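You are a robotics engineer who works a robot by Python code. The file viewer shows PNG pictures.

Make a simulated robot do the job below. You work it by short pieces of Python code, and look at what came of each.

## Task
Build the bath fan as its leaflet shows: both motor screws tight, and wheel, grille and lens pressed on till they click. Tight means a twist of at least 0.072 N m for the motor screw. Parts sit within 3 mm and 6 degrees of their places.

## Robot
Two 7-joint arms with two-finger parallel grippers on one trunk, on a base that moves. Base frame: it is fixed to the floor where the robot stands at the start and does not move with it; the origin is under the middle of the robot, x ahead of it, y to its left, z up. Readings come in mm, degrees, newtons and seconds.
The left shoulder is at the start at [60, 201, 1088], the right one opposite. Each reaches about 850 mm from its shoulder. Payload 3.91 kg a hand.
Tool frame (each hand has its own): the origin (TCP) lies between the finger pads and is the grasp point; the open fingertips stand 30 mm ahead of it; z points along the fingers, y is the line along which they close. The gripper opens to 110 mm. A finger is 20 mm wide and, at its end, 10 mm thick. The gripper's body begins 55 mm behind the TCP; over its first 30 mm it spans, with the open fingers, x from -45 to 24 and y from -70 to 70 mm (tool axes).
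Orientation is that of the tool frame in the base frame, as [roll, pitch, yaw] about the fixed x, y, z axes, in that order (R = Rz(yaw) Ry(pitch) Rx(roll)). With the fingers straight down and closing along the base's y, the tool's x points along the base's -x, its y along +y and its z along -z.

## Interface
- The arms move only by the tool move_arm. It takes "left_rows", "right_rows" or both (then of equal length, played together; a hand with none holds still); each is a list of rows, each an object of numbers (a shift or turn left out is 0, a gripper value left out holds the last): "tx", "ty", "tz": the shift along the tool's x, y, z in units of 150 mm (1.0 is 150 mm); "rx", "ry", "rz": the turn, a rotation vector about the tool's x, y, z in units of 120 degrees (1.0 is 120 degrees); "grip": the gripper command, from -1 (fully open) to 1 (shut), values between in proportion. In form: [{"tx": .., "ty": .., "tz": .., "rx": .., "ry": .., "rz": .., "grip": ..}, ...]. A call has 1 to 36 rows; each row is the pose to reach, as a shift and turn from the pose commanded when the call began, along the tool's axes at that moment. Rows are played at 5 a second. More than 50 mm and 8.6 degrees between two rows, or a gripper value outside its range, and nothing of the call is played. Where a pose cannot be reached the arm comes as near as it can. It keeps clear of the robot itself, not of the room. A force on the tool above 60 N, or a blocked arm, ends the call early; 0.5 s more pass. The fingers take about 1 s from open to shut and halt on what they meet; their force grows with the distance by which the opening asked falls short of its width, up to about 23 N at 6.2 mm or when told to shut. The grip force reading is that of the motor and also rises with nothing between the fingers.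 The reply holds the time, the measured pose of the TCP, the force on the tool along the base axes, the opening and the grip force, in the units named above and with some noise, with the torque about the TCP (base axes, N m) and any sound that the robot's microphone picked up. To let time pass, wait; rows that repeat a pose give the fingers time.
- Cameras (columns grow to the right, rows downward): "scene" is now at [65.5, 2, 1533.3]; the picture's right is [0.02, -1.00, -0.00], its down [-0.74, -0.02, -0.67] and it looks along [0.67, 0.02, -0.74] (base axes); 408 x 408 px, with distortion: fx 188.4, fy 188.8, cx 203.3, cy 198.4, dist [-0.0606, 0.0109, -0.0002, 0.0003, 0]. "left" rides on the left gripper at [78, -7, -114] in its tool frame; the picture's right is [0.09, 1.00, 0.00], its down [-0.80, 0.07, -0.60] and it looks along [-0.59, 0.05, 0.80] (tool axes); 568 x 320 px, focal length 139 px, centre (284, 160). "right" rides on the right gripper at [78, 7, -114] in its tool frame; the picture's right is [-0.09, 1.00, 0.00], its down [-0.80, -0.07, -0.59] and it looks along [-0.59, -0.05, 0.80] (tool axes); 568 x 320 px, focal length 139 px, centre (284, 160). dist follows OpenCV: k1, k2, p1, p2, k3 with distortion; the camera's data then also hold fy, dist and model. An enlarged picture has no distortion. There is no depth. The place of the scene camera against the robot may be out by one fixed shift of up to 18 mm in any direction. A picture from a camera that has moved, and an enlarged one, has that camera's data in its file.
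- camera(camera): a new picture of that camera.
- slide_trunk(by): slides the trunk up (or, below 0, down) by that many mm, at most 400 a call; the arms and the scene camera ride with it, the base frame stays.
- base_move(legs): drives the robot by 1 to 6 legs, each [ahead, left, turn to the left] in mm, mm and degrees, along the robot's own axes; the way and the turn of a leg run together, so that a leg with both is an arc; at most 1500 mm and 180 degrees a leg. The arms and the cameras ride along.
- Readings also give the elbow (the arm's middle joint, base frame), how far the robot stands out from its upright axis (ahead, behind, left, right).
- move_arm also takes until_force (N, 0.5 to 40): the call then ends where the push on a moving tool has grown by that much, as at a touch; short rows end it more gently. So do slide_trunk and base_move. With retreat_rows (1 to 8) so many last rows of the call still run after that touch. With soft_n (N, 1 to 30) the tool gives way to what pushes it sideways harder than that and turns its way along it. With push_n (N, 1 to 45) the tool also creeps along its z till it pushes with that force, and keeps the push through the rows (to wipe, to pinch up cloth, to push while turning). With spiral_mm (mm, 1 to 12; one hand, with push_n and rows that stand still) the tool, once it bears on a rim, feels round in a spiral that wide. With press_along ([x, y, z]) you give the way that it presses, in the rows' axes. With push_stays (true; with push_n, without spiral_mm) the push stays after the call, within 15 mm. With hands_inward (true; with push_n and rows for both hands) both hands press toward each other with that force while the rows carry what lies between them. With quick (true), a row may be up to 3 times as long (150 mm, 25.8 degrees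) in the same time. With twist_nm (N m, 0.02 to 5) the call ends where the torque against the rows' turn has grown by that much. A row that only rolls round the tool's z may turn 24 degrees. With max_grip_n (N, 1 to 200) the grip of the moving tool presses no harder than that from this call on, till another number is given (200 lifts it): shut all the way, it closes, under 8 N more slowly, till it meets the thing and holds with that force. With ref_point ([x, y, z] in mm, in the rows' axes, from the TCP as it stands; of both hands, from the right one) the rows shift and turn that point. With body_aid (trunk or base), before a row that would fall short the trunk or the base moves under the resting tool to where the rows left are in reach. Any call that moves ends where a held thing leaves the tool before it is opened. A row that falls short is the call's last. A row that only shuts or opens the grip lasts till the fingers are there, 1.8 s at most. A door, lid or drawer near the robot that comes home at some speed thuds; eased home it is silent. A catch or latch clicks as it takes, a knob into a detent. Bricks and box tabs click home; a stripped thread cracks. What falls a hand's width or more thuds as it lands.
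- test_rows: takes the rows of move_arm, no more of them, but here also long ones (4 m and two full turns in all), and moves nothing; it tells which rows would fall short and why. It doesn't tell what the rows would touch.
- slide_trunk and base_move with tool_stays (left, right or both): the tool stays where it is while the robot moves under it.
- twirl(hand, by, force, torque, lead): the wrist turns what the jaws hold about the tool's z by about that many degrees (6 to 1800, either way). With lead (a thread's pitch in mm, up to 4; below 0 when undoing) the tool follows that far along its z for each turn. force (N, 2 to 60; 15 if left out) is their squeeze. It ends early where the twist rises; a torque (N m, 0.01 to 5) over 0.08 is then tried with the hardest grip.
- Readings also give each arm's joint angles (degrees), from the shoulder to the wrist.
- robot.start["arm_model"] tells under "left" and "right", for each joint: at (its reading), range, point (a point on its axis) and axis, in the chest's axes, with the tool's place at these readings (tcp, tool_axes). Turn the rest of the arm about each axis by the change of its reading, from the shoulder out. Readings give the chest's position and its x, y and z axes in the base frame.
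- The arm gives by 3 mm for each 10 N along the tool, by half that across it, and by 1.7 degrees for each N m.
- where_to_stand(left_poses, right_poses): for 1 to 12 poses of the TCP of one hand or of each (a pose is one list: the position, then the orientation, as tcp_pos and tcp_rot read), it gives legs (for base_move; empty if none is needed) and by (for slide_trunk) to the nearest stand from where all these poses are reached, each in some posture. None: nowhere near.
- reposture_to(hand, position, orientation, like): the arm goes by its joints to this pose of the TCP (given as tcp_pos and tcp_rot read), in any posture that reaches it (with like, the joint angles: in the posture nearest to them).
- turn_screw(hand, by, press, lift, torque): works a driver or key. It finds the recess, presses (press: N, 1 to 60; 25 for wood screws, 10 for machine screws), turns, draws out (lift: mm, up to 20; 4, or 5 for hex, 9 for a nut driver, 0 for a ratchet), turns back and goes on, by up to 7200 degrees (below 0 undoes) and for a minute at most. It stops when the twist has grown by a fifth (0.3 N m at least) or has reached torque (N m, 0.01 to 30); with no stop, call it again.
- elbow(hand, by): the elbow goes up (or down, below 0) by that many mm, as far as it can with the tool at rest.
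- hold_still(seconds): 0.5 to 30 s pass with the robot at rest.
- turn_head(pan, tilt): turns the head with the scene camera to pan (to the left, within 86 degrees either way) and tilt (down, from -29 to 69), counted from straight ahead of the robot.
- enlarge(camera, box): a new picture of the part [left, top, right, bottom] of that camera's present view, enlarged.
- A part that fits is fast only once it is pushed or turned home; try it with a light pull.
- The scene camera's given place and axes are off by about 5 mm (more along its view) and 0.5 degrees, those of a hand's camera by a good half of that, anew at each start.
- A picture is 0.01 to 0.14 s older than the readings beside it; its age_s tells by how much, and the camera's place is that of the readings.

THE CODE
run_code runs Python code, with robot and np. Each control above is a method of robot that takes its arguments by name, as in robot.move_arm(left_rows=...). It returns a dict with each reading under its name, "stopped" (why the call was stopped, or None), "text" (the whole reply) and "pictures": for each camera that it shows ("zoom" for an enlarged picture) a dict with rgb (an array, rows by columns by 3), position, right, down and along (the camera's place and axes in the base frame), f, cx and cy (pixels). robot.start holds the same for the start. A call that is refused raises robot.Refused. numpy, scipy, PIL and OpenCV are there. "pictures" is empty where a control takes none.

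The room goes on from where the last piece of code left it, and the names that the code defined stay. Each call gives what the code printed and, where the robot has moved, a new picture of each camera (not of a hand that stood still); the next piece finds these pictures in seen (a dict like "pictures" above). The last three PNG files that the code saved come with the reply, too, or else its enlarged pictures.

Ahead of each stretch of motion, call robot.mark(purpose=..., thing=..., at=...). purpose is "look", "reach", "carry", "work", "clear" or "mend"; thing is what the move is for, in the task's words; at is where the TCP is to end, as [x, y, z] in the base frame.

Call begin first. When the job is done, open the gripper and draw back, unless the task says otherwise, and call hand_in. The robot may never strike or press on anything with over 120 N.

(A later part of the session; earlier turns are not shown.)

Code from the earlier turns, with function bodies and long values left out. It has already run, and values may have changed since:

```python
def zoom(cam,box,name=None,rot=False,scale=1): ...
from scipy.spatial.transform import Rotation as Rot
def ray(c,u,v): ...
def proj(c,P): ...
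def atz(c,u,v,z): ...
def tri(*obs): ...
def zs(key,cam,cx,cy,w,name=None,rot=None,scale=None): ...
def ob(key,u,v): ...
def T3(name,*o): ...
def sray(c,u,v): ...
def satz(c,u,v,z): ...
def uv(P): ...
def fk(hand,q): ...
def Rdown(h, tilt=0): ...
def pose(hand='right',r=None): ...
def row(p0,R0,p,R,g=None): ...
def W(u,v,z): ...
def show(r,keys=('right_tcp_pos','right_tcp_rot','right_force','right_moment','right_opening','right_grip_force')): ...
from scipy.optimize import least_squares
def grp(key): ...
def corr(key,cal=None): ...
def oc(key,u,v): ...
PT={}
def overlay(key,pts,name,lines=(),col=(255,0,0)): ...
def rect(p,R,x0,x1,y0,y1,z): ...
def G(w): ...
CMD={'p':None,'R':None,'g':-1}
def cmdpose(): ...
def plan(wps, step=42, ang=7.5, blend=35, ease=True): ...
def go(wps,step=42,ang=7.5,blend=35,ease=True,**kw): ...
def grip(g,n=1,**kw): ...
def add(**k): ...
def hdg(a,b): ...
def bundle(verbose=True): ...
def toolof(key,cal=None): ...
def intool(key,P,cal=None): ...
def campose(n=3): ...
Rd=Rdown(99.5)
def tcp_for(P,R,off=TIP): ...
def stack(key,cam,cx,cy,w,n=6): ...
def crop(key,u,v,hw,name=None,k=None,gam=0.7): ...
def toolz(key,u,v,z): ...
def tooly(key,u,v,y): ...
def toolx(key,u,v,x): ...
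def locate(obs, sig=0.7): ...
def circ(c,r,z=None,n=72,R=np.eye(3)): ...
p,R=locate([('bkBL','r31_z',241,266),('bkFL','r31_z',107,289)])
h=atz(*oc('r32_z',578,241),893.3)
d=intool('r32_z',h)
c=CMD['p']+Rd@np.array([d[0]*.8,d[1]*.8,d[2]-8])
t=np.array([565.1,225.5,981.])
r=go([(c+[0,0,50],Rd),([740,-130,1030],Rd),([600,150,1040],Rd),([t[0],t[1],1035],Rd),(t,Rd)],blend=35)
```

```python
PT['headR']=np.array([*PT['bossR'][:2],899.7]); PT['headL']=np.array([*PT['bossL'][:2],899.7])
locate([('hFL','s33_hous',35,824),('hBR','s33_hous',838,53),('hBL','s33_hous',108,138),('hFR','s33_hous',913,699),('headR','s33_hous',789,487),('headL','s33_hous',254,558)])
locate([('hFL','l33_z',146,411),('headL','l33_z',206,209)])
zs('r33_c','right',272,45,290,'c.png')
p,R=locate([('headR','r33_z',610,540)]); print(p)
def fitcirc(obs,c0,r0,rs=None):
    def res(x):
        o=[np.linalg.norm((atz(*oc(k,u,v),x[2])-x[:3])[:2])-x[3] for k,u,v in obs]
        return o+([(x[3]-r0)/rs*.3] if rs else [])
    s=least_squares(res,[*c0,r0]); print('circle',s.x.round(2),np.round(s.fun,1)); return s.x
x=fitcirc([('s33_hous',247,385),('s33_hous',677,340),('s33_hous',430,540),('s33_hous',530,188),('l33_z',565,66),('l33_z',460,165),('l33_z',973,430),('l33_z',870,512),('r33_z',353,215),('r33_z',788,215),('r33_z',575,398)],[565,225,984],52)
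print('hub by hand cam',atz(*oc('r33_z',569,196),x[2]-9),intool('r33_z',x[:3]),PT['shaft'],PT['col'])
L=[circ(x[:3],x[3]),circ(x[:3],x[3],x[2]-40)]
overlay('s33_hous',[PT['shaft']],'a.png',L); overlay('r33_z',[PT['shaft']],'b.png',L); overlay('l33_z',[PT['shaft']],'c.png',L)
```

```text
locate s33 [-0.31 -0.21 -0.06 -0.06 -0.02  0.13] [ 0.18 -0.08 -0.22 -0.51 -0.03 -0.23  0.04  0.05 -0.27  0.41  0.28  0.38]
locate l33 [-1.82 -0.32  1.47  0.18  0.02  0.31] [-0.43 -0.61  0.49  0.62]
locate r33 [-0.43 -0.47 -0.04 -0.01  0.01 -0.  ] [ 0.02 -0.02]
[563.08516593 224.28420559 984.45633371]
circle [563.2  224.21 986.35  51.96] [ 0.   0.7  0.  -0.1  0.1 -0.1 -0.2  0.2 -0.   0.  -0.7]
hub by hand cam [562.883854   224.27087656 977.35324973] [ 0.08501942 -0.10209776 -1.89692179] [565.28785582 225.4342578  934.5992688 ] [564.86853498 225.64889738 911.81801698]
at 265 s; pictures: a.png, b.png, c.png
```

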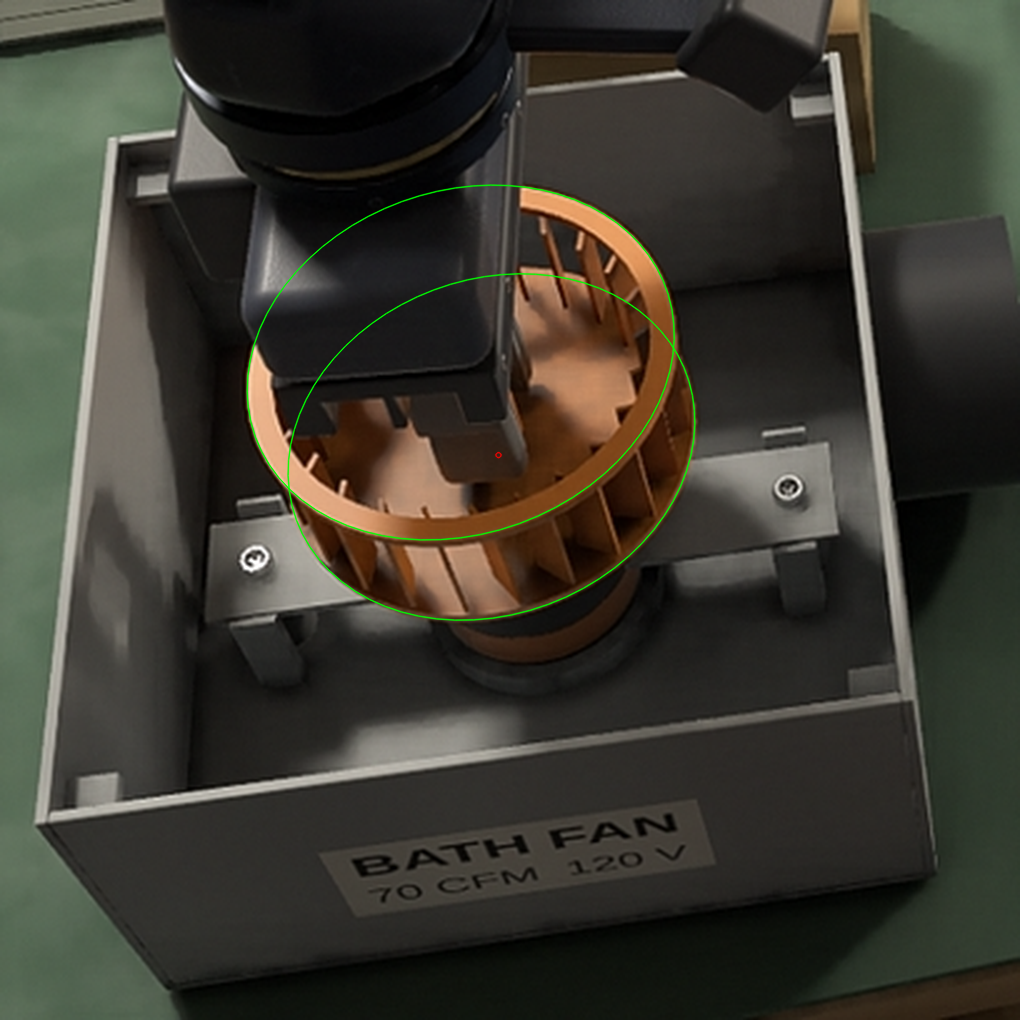

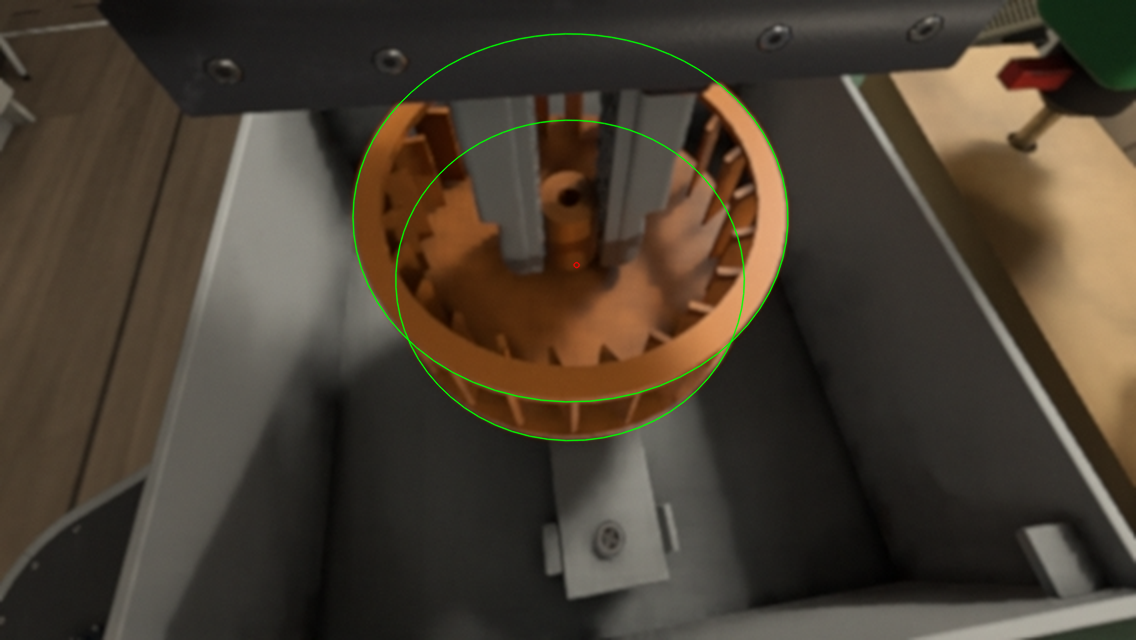

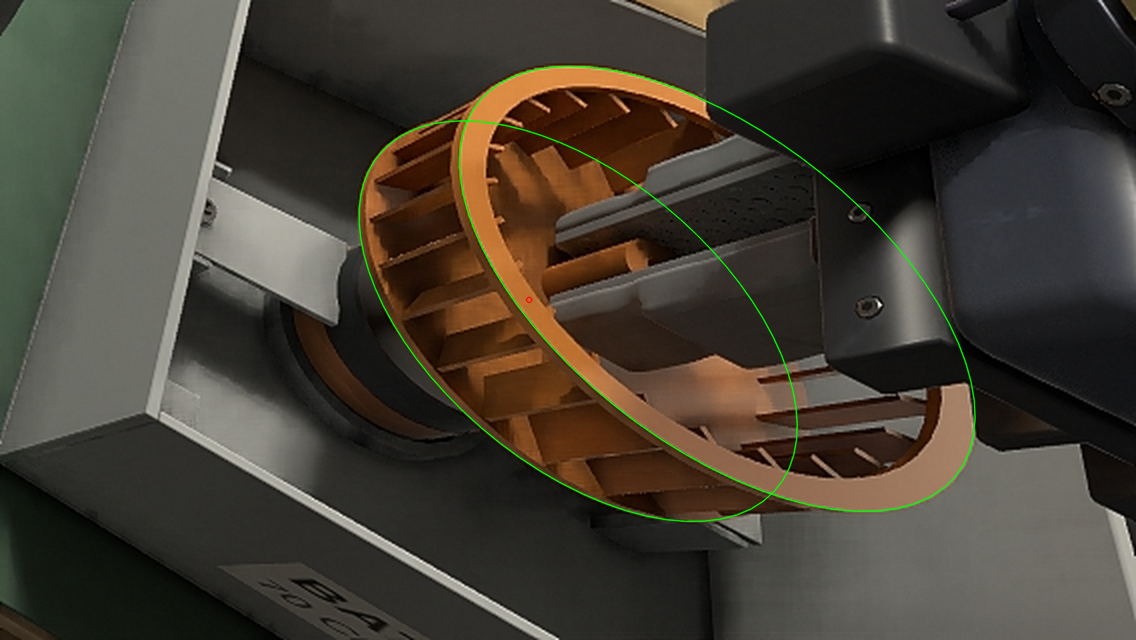

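```python
CMD['p']=CMD['p']+[0,0,3.5]
c33=CMD['p']+[1.5,0.7,0]
robot.mark(purpose='carry',thing='wheel',at=[565.1,225.5,950])
r=go([(c33+[0,0,-7],Rd),(c33+[0,0,-35],Rd)],step=2.5,ease=False,blend=2,until_force=5)
zs('r34_z','right',284,120,284,'a.png')
zs('s34_hous','scene',160,226,72,'b.png')
```

```text
15 rows
stopped: stopped in row 15 (right hand): the force on the tool changed by as much as was asked; the commanded pose now lies on the row's line, as far along as the tool got {'tcp_pos': [565.3, 224.2, 950.6], 'tcp_rot': [179.8, 0.1, -80.4], 'force': [0.8, 2.9, -2.2], 'moment': [0.04, 0.01, -0.03], 'opening': 14.9, 'grip_force': 23.3}
   right joints allow a turn about the tool's z of : [270.0, -180.0]
   heard : snap
   stopped in row 15 (right hand) : the force on the tool changed by as much as was asked; the commanded pose now lies on the row's line, as far along as the tool got
at 269 s; pictures: scene, right, a.png, b.png
```

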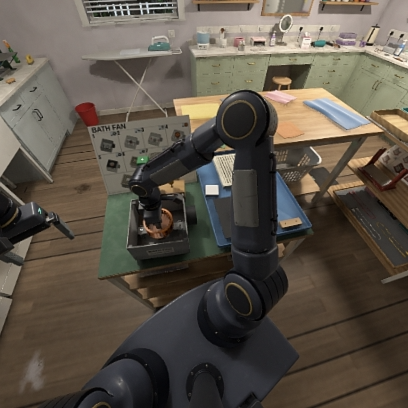

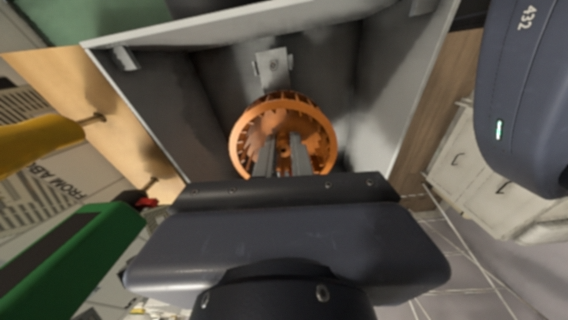

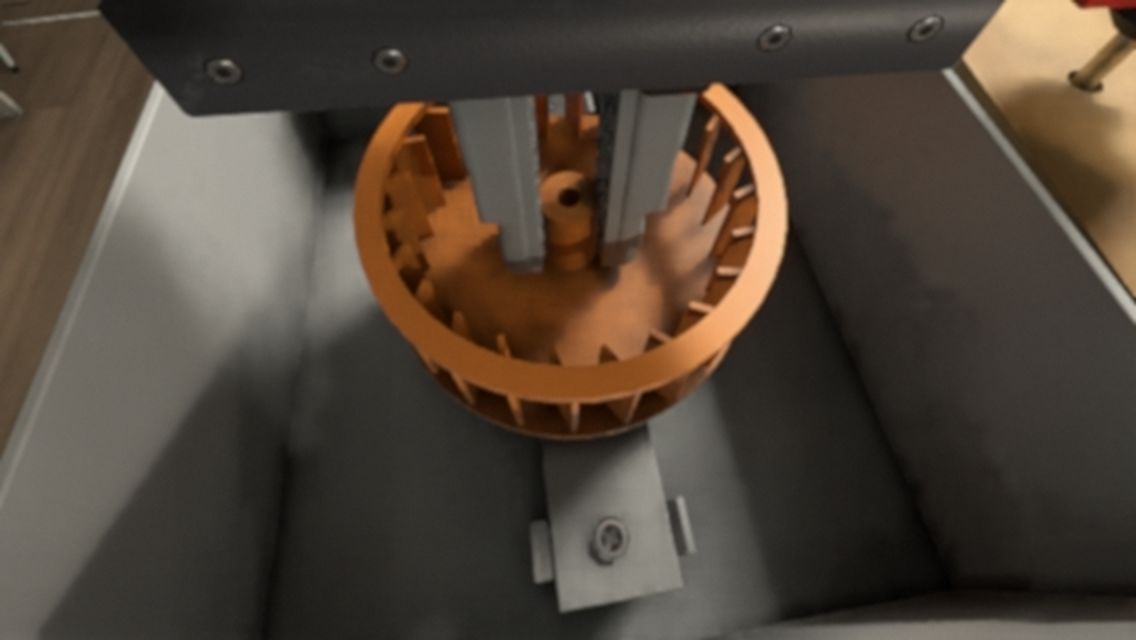

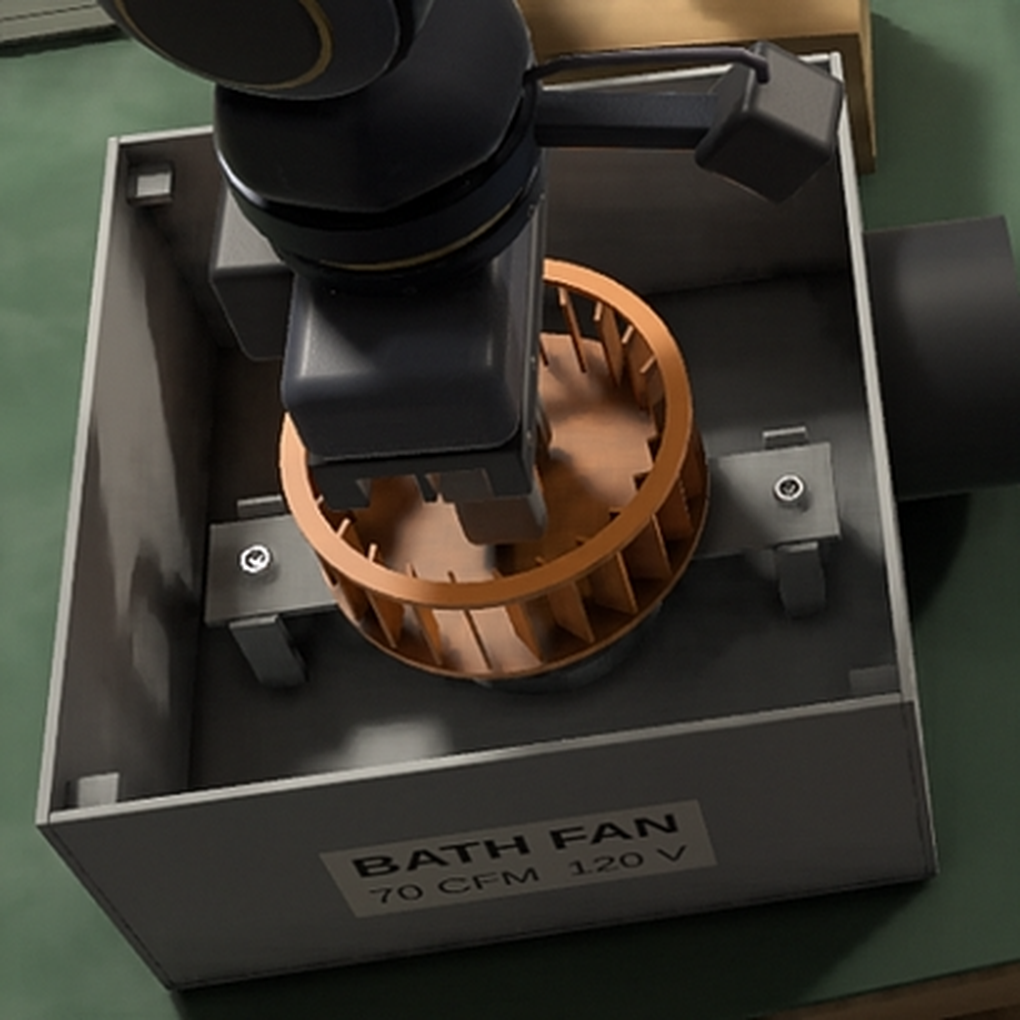

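```python
robot.mark(purpose='work',thing='wheel',at=[565.2,225,950])
r=robot.move_arm(right_rows=[dict(tz=d/150,tx=-0.6/150) for d in (2,4,5)]); show(r)
r=robot.move_arm(right_rows=[dict(tz=-d/150) for d in (3,5,6.3)]); show(r)
zs('s35_tray','scene',245,195,110,'a.png')
```

```text
stopped: None {'tcp_pos': [565.3, 224.2, 950.6], 'tcp_rot': [179.9, 0.1, -80.4], 'force': [-0.1, -0.9, 13.4], 'moment': [-0.04, 0.03, 0.0], 'opening': 14.9, 'grip_force': 23.0}
   right joints allow a turn about the tool's z of : [270.0, -180.0]
stopped: None {'tcp_pos': [565.3, 224.3, 950.6], 'tcp_rot': [179.8, 0.1, -80.5], 'force': [0.2, -1.7, -2.6], 'moment': [0.15, -0.09, -0.01], 'opening': 14.9, 'grip_force': 22.8}
   right joints allow a turn about the tool's z of : [270.0, -180.0]
at 270 s; pictures: scene, a.png
```

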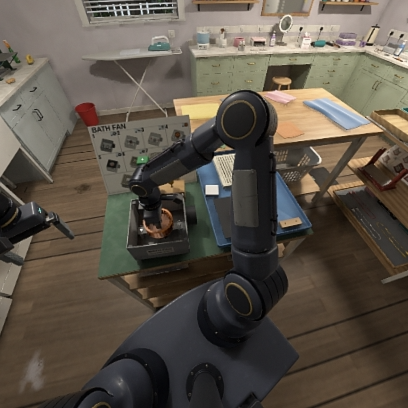

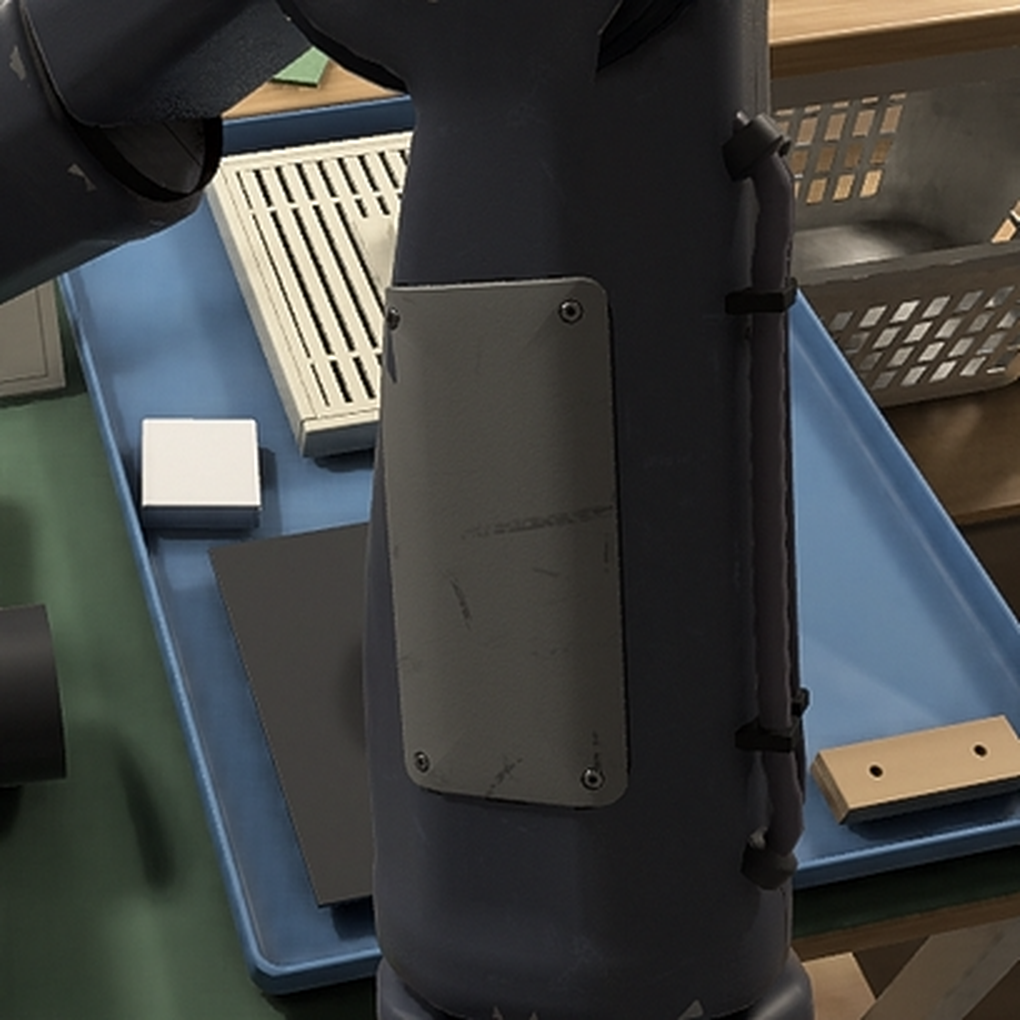

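```python
locate([('plBL','s31_tray',206,550),('plBR','s31_tray',582,486),('led','s31_tray',445,241)])
PT['plFL']=atz(*oc('s31_tray',315,905),PT['plFR'][2])
for k in('plBL','plBR','plFR','plFL'): print(k,PT[k].round(1))
PC=np.mean([PT[k] for k in('plBL','plBR','plFR','plFL')],0); print(PC,hdg(PT['plFL'],PT['plBL']),hdg(PT['plFR'],PT['plBR']),hdg(PT['plBR'],PT['plBL']),hdg(PT['plFR'],PT['plFL']),np.linalg.norm(PT['plFL']-PT['plBL']),np.linalg.norm(PT['plBR']-PT['plBL']))
xc=fitcirc([('s31_tray',360,660),('s31_tray',572,680),('s31_tray',450,586),('s31_tray',485,754),('r_tray',197,250),('r_tray',450,215),('r_tray',340,139),('r_tray',305,331)],[665,-87,887],44)
print('ledge',tri(oc('s1_hous',170,197),oc('r7_tip',152,147)),tri(oc('s1_hous',791,121),oc('r18_b',37,364),oc('l1_motor',413,427)))
for k in ('hFL','hFR','hBR','hBL'): print(uv(PT[k]))
```

```text
locate s31 [-2.19  3.35 -0.46  0.23 -0.22 -0.76] [-0.9   1.17 -2.21 -0.55  2.92 -0.5 ]
plBL [732.9  32.1 877.5]
plBR [ 785.9 -152.2  877.4]
plFR [ 602.  -205.9  877.2]
plFL [549.4 -19.4 877.2]
[667.51217691 -86.35228968 877.33766359] 15.66785821976531 16.25630286893671 106.04397969471218 105.75560692446713 190.57130007189312 191.78024911972864
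circle [665.71 -87.48 887.68  46.61] [ 0.8  0.7 -1.  -0.7  0.8  0.9 -0.6 -0.9]
ledge (array([628.3, 327.2, 954.7]), [0.5, 0.5]) (array([669.6, 162.9, 954.1]), [2.3, 1.2, 3.4])
[500.8 192.4 963.6]
[501.5  -7.5 963.6]
[701.4  -6.3 963.7]
[700.7 193.6 963.6]
at 270 s; pictures: none, as the robot has not moved
```

```python
PC=(PT['plBL']+PT['plFR'])/2
robot.mark(purpose='clear',thing='wheel',at=[565,225,1020])
r=grip(G(32))
CMD['p']=np.array([565.6,225.4,(r['right_tcp_pos'][2]+campose(1)[0][2])/2]); CMD['R']=Rd
Rp=Rdown(106.1); t=np.array([PC[0],PC[1],935])
robot.mark(purpose='reach',thing='inlet plate',at=[PC[0],PC[1],908])
r=go([([565.5,225,990],Rd),([570,210,1025],Rd,-1),([650,-30,1015],Rp),(t+[0,0,30],Rp),(t,Rp)],blend=30)
zs('r36_z','right',284,100,400,'a.png')
zs('s36_hous','scene',160,226,72,'b.png')
zs('l36_h','left',140,80,260,'c.png')
```

```text
stopped: None {'tcp_pos': [565.3, 224.6, 952.5], 'tcp_rot': [179.8, 0.1, -80.5], 'force': [0.0, 0.1, -0.5], 'moment': [-0.05, -0.01, 0.0], 'opening': 32.2, 'grip_force': 0.0}
   left_mean force : [0.07, -0.01, 0.09]
   right_mean force : [-0.11, -0.52, -1.9]
   right joints allow a turn about the tool's z of : [270.0, -180.0]
13 rows
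stopped: None {'tcp_pos': [668.3, -88.2, 934.4], 'tcp_rot': [180.0, 0.1, -74.0], 'force': [-0.2, 0.0, 0.4], 'moment': [0.0, 0.03, 0.0], 'opening': 109.9, 'grip_force': 0.0}
   right joints allow a turn about the tool's z of : [340.0, -90.0]
  err [ 0.9 -1.3 -0.6]
at 274 s; pictures: scene, right, a.png, b.png, c.png
```

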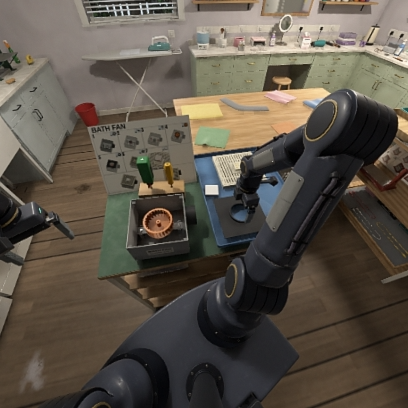

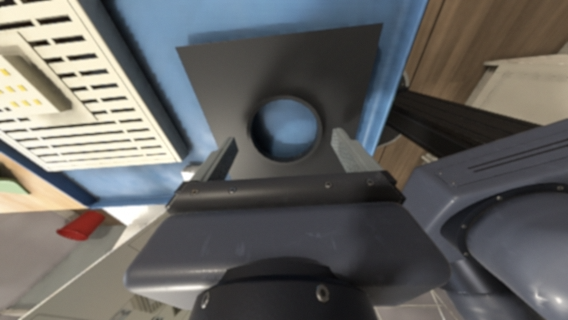

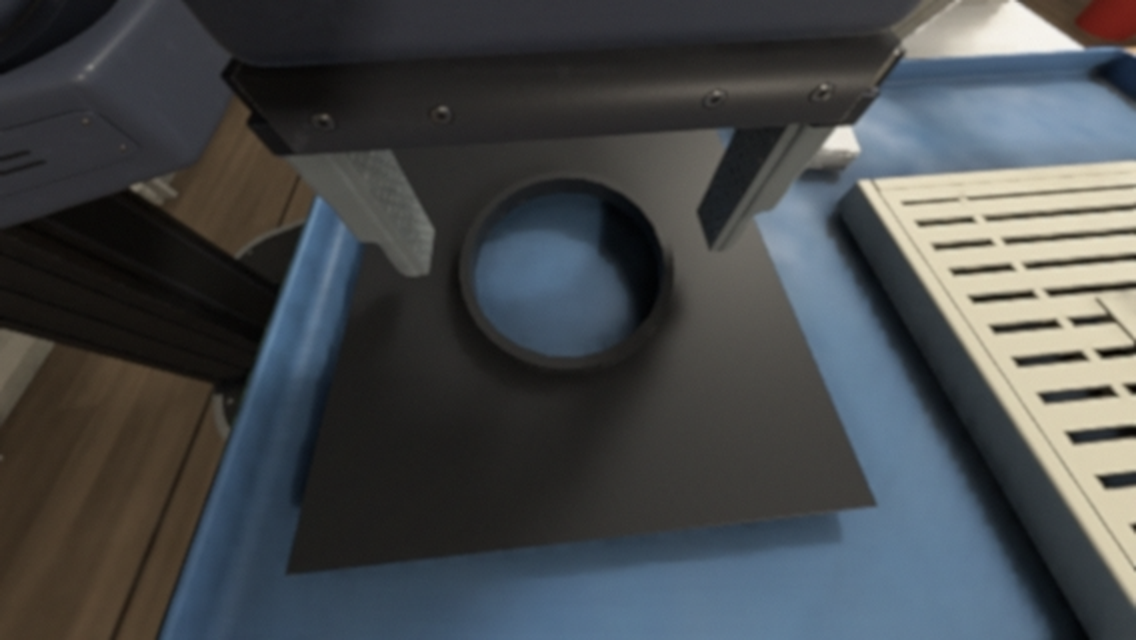

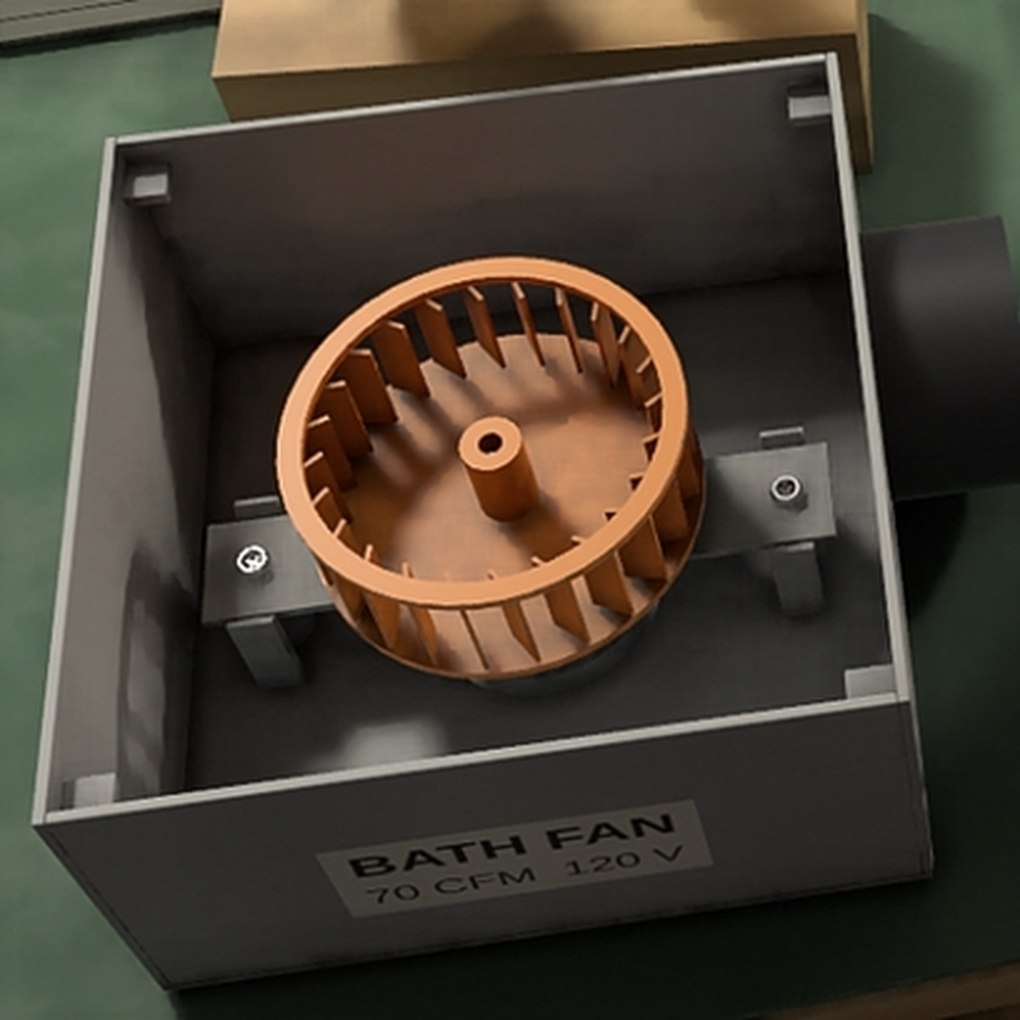

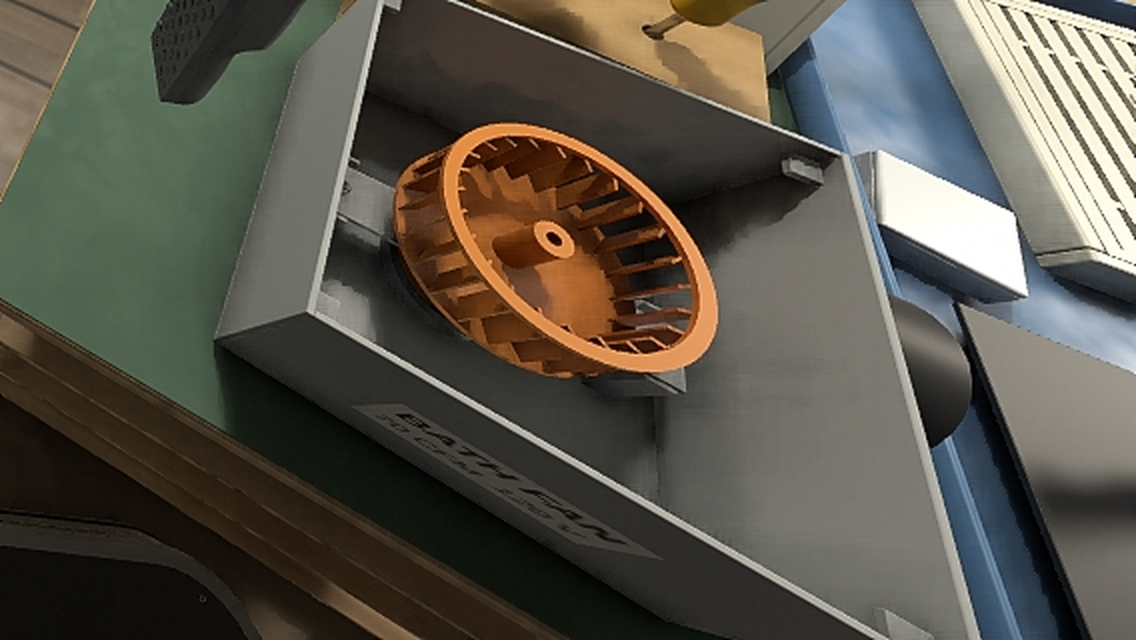

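```python
p,R=locate([('plFR','r36_z',285,574),('plBR','r36_z',878,505)]); d=intool('r36_z',PC); print(p,d,Rot.from_matrix(R).as_euler('xyz',degrees=True))
xc=fitcirc([('r36_z',459,272),('r36_z',675,262),('r36_z',565,172),('r36_z',565,370),('r_tray',197,250),('r_tray',450,215),('r_tray',340,139),('r_tray',305,331)],[665,-87,887],46)
assert np.abs(d[:2]).max()<4
c=CMD['p']+Rp@np.array([d[0]*.7,d[1]*.7,d[2]-30.8])
robot.mark(purpose='reach',thing='inlet plate',at=list(c))
r=go([(c+[0,0,10],Rp),(c,Rp)],step=5,blend=4,ease=False,until_force=2.5)
r=grip(1)
zs('r37_z','right',284,100,400,'a.png')
zs('s37_z','scene',240,212,50,'b.png')
```

```text
locate r36 [-0.95 -1.22 -0.97 -0.03  0.04  0.05] [-0.02 -0.06  0.05  0.02]
[668.07268566 -88.66811846 932.54009768] [-1.6874299   0.33675506 55.20219401] [-179.80072495    0.21068554  -74.09223293]
circle [666.92 -87.2  886.51  47.12] [ 0.4  0.6  0.2  0.1  0.5  0.5 -1.2 -1. ]
5 rows
stopped: None {'tcp_pos': [669.1, -87.2, 911.6], 'tcp_rot': [180.0, 0.1, -74.0], 'force': [0.1, 0.0, 0.0], 'moment': [-0.01, -0.02, 0.0], 'opening': 109.9, 'grip_force': 0.1}
   right joints allow a turn about the tool's z of : [340.0, -100.0]
  err [ 2.2 -1.4  1. ]
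stopped: None {'tcp_pos': [669.3, -87.0, 911.9], 'tcp_rot': [179.9, 0.1, -74.0], 'force': [-0.7, 0.0, 2.6], 'moment': [-0.06, 0.01, -0.05], 'opening': 93.4, 'grip_force': 22.9}
   left_mean force : [-0.38, -0.01, 0.36]
   right_mean force : [-0.3, -0.11, 1.29]
   right joints allow a turn about the tool's z of : [340.0, -100.0]
at 277 s; pictures: scene, right, a.png, b.png
```

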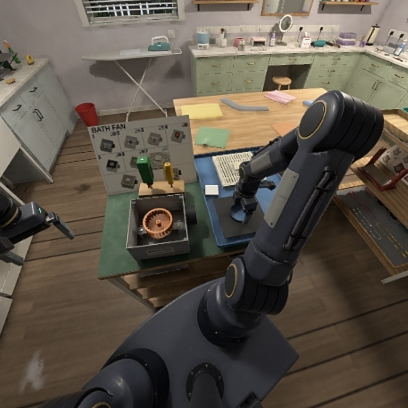

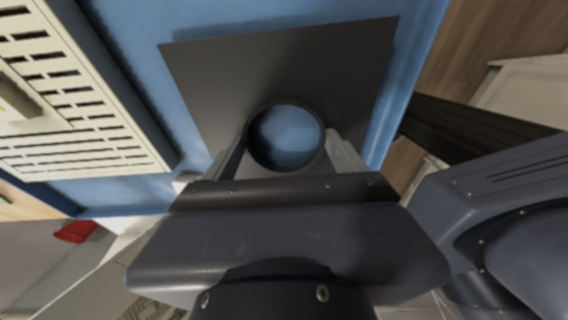

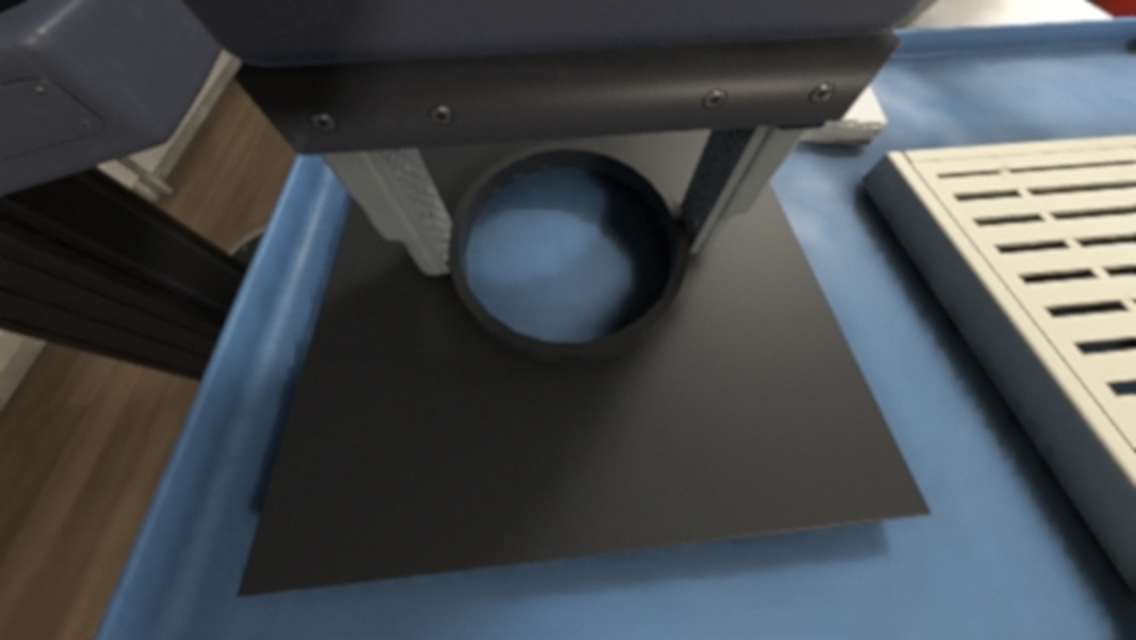

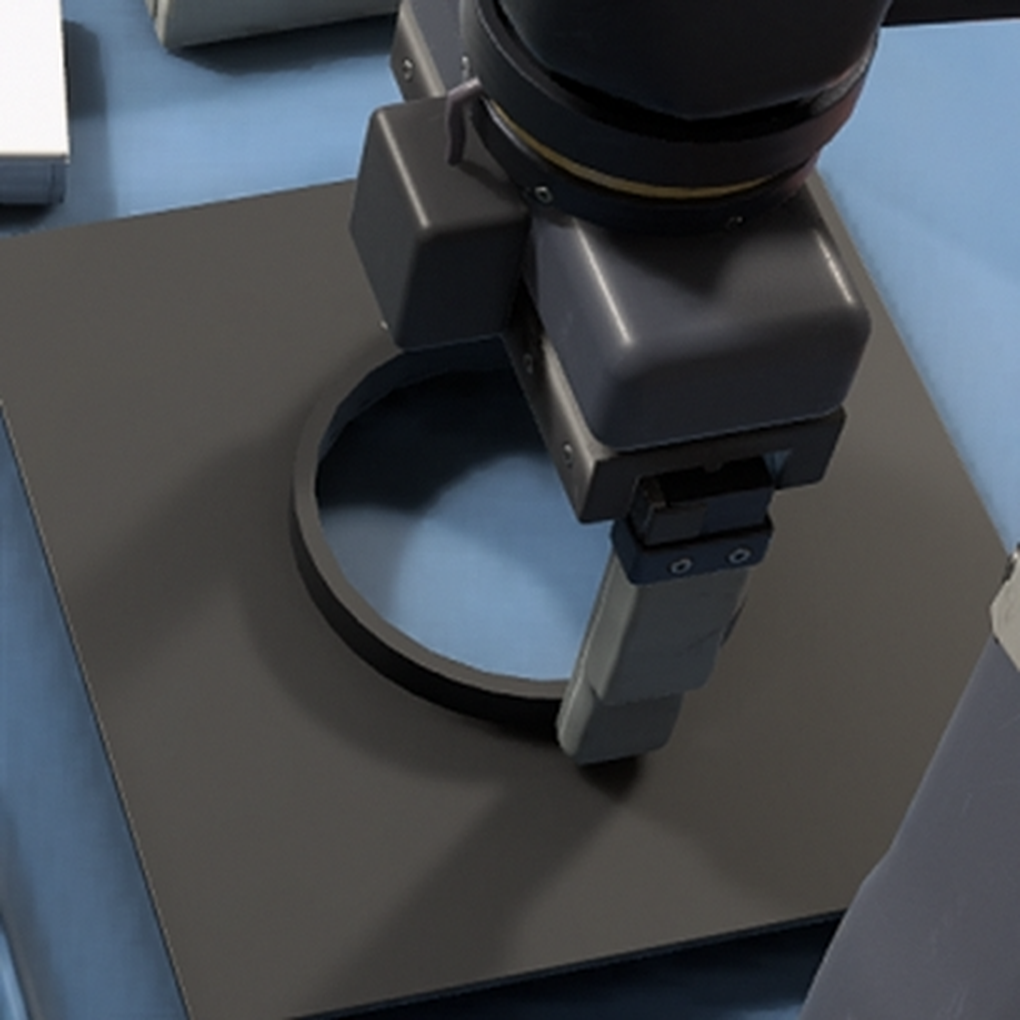

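```python
HC=np.mean([PT[k] for k in('hFL','hFR','hBR','hBL')],0); hh=hdg(PT['hFR']+PT['hBR'],PT['hFL']+PT['hBL']); print(HC,hh)
robot.mark(purpose='carry',thing='inlet plate',at=[HC[0],HC[1],990])
c=CMD['p'].copy()
r=go([(c+[0,0,40],Rp),(c+[-18,25,125],Rdown(105))],step=22,blend=20)
zs('r38_z','right',284,100,400,'a.png')
zs('l38_z','left',60,60,240,'b.png')
zs('s38_z','scene',245,195,130,'c.png')
```

```text
[565.14234849 224.8953562  963.63313728] 103.1081365464018
9 rows
stopped: None {'tcp_pos': [649.6, -59.2, 1036.1], 'tcp_rot': [179.9, -0.1, -75.0], 'force': [0.2, 0.1, -0.9], 'moment': [0.03, -0.02, 0.0], 'opening': 93.4, 'grip_force': 22.8}
   right joints allow a turn about the tool's z of : [250.0, -90.0]
  err [0.7 1.6 0.5]
at 279 s; pictures: scene, right, a.png, b.png, c.png
```

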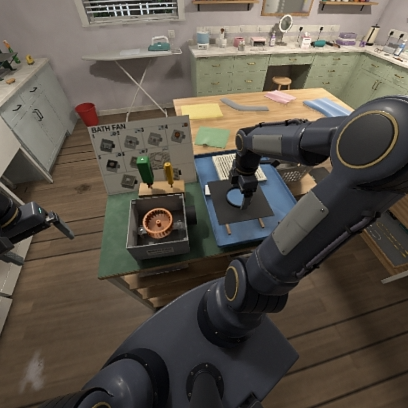

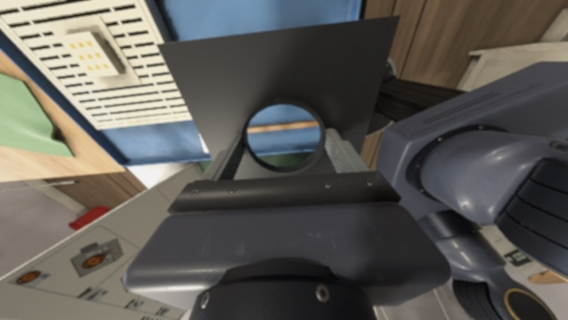

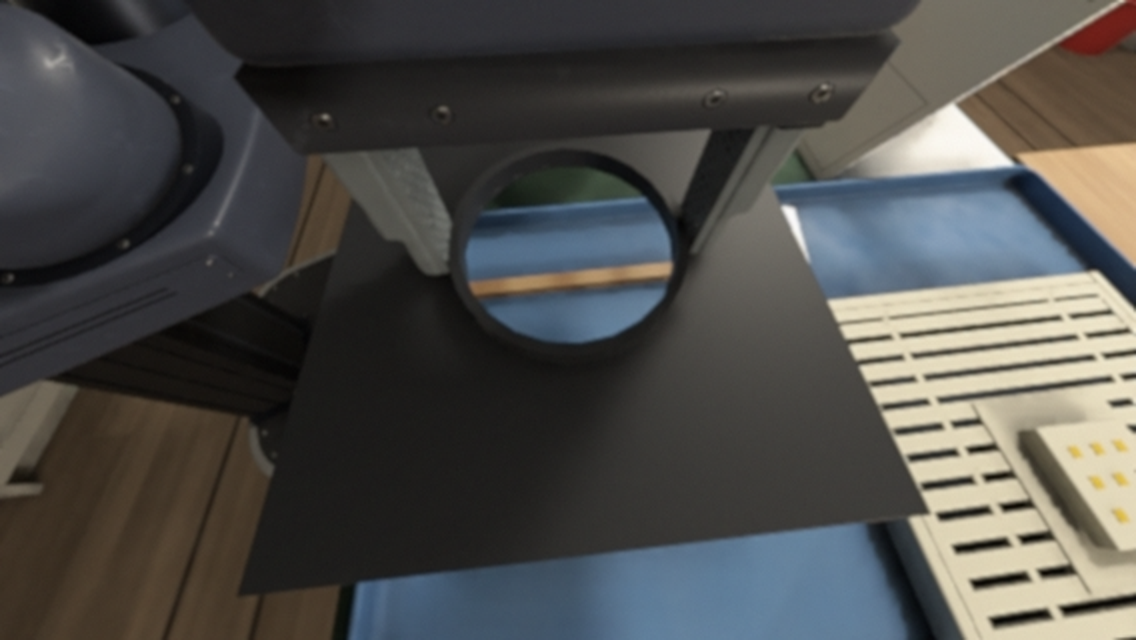

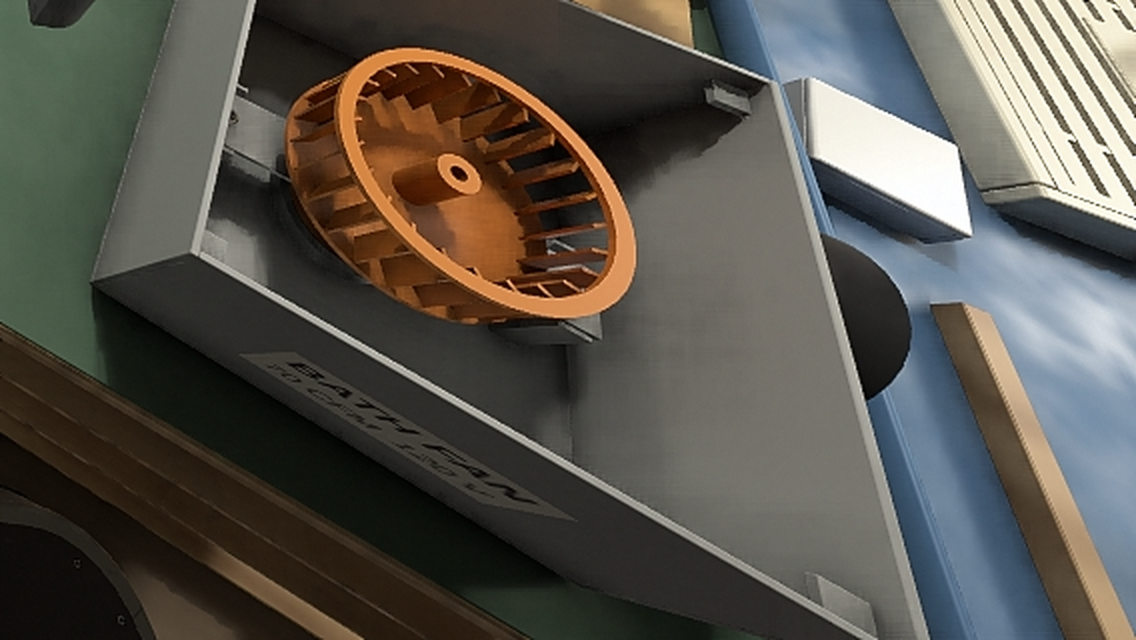

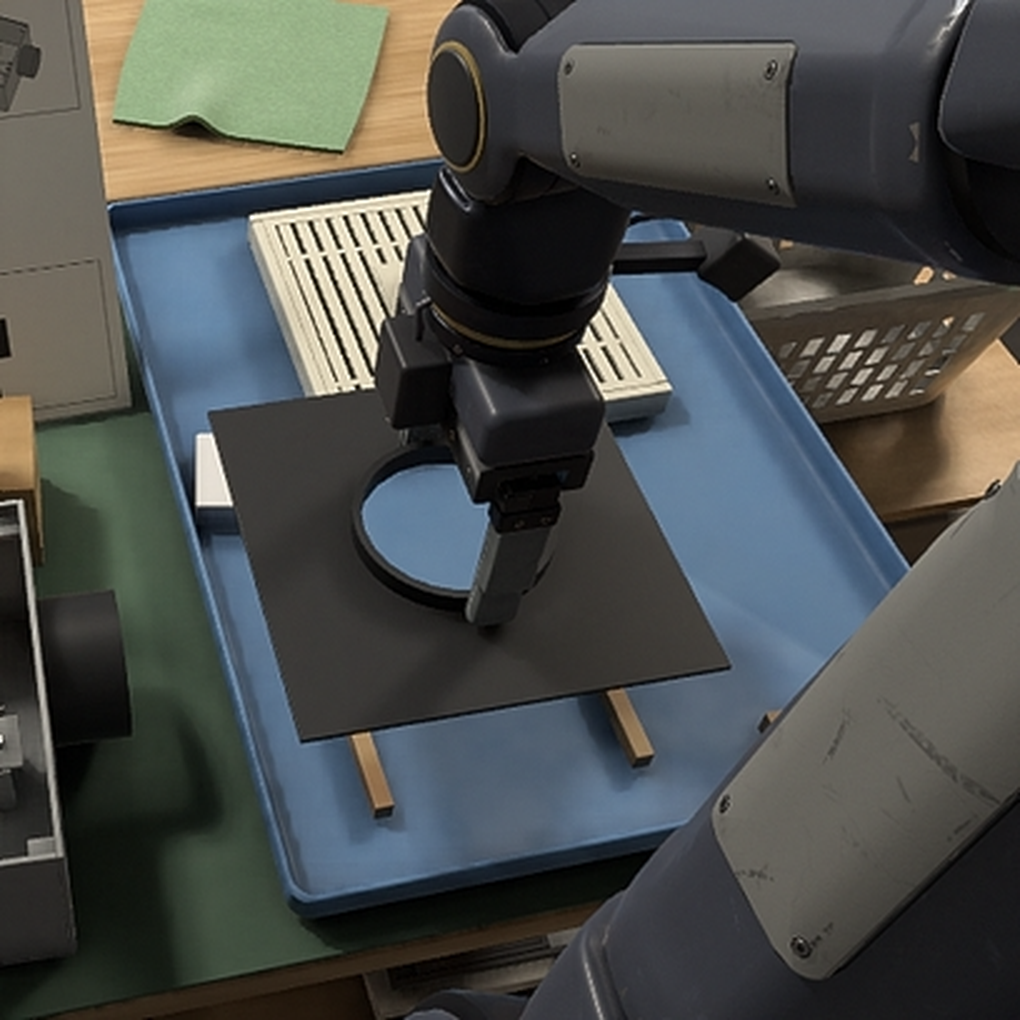

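```python
zs('r38_g','right',100,65,230)
Rq=Rdown(103.1); t=np.array([HC[0],HC[1],1004])
r=go([([HC[0]+8,HC[1]-25,1030],Rq),(t,Rq)],step=35,blend=20)
zs('s39_hous','scene',160,226,72,'a.png')
zs('l39_h','left',130,70,300,'b.png')
zs('r39_z','right',284,100,400,'c.png')
```

```text
11 rows
stopped: None {'tcp_pos': [563.4, 223.4, 1004.5], 'tcp_rot': [179.9, 0.3, -76.7], 'force': [-0.8, -0.4, -1.2], 'moment': [0.04, 0.02, 0.0], 'opening': 93.4, 'grip_force': 23.4}
   right joints allow a turn about the tool's z of : [280.0, -170.0]
  err [-1.7 -1.5  0.5]
at 282 s; pictures: scene, right, a.png, b.png, c.png
```

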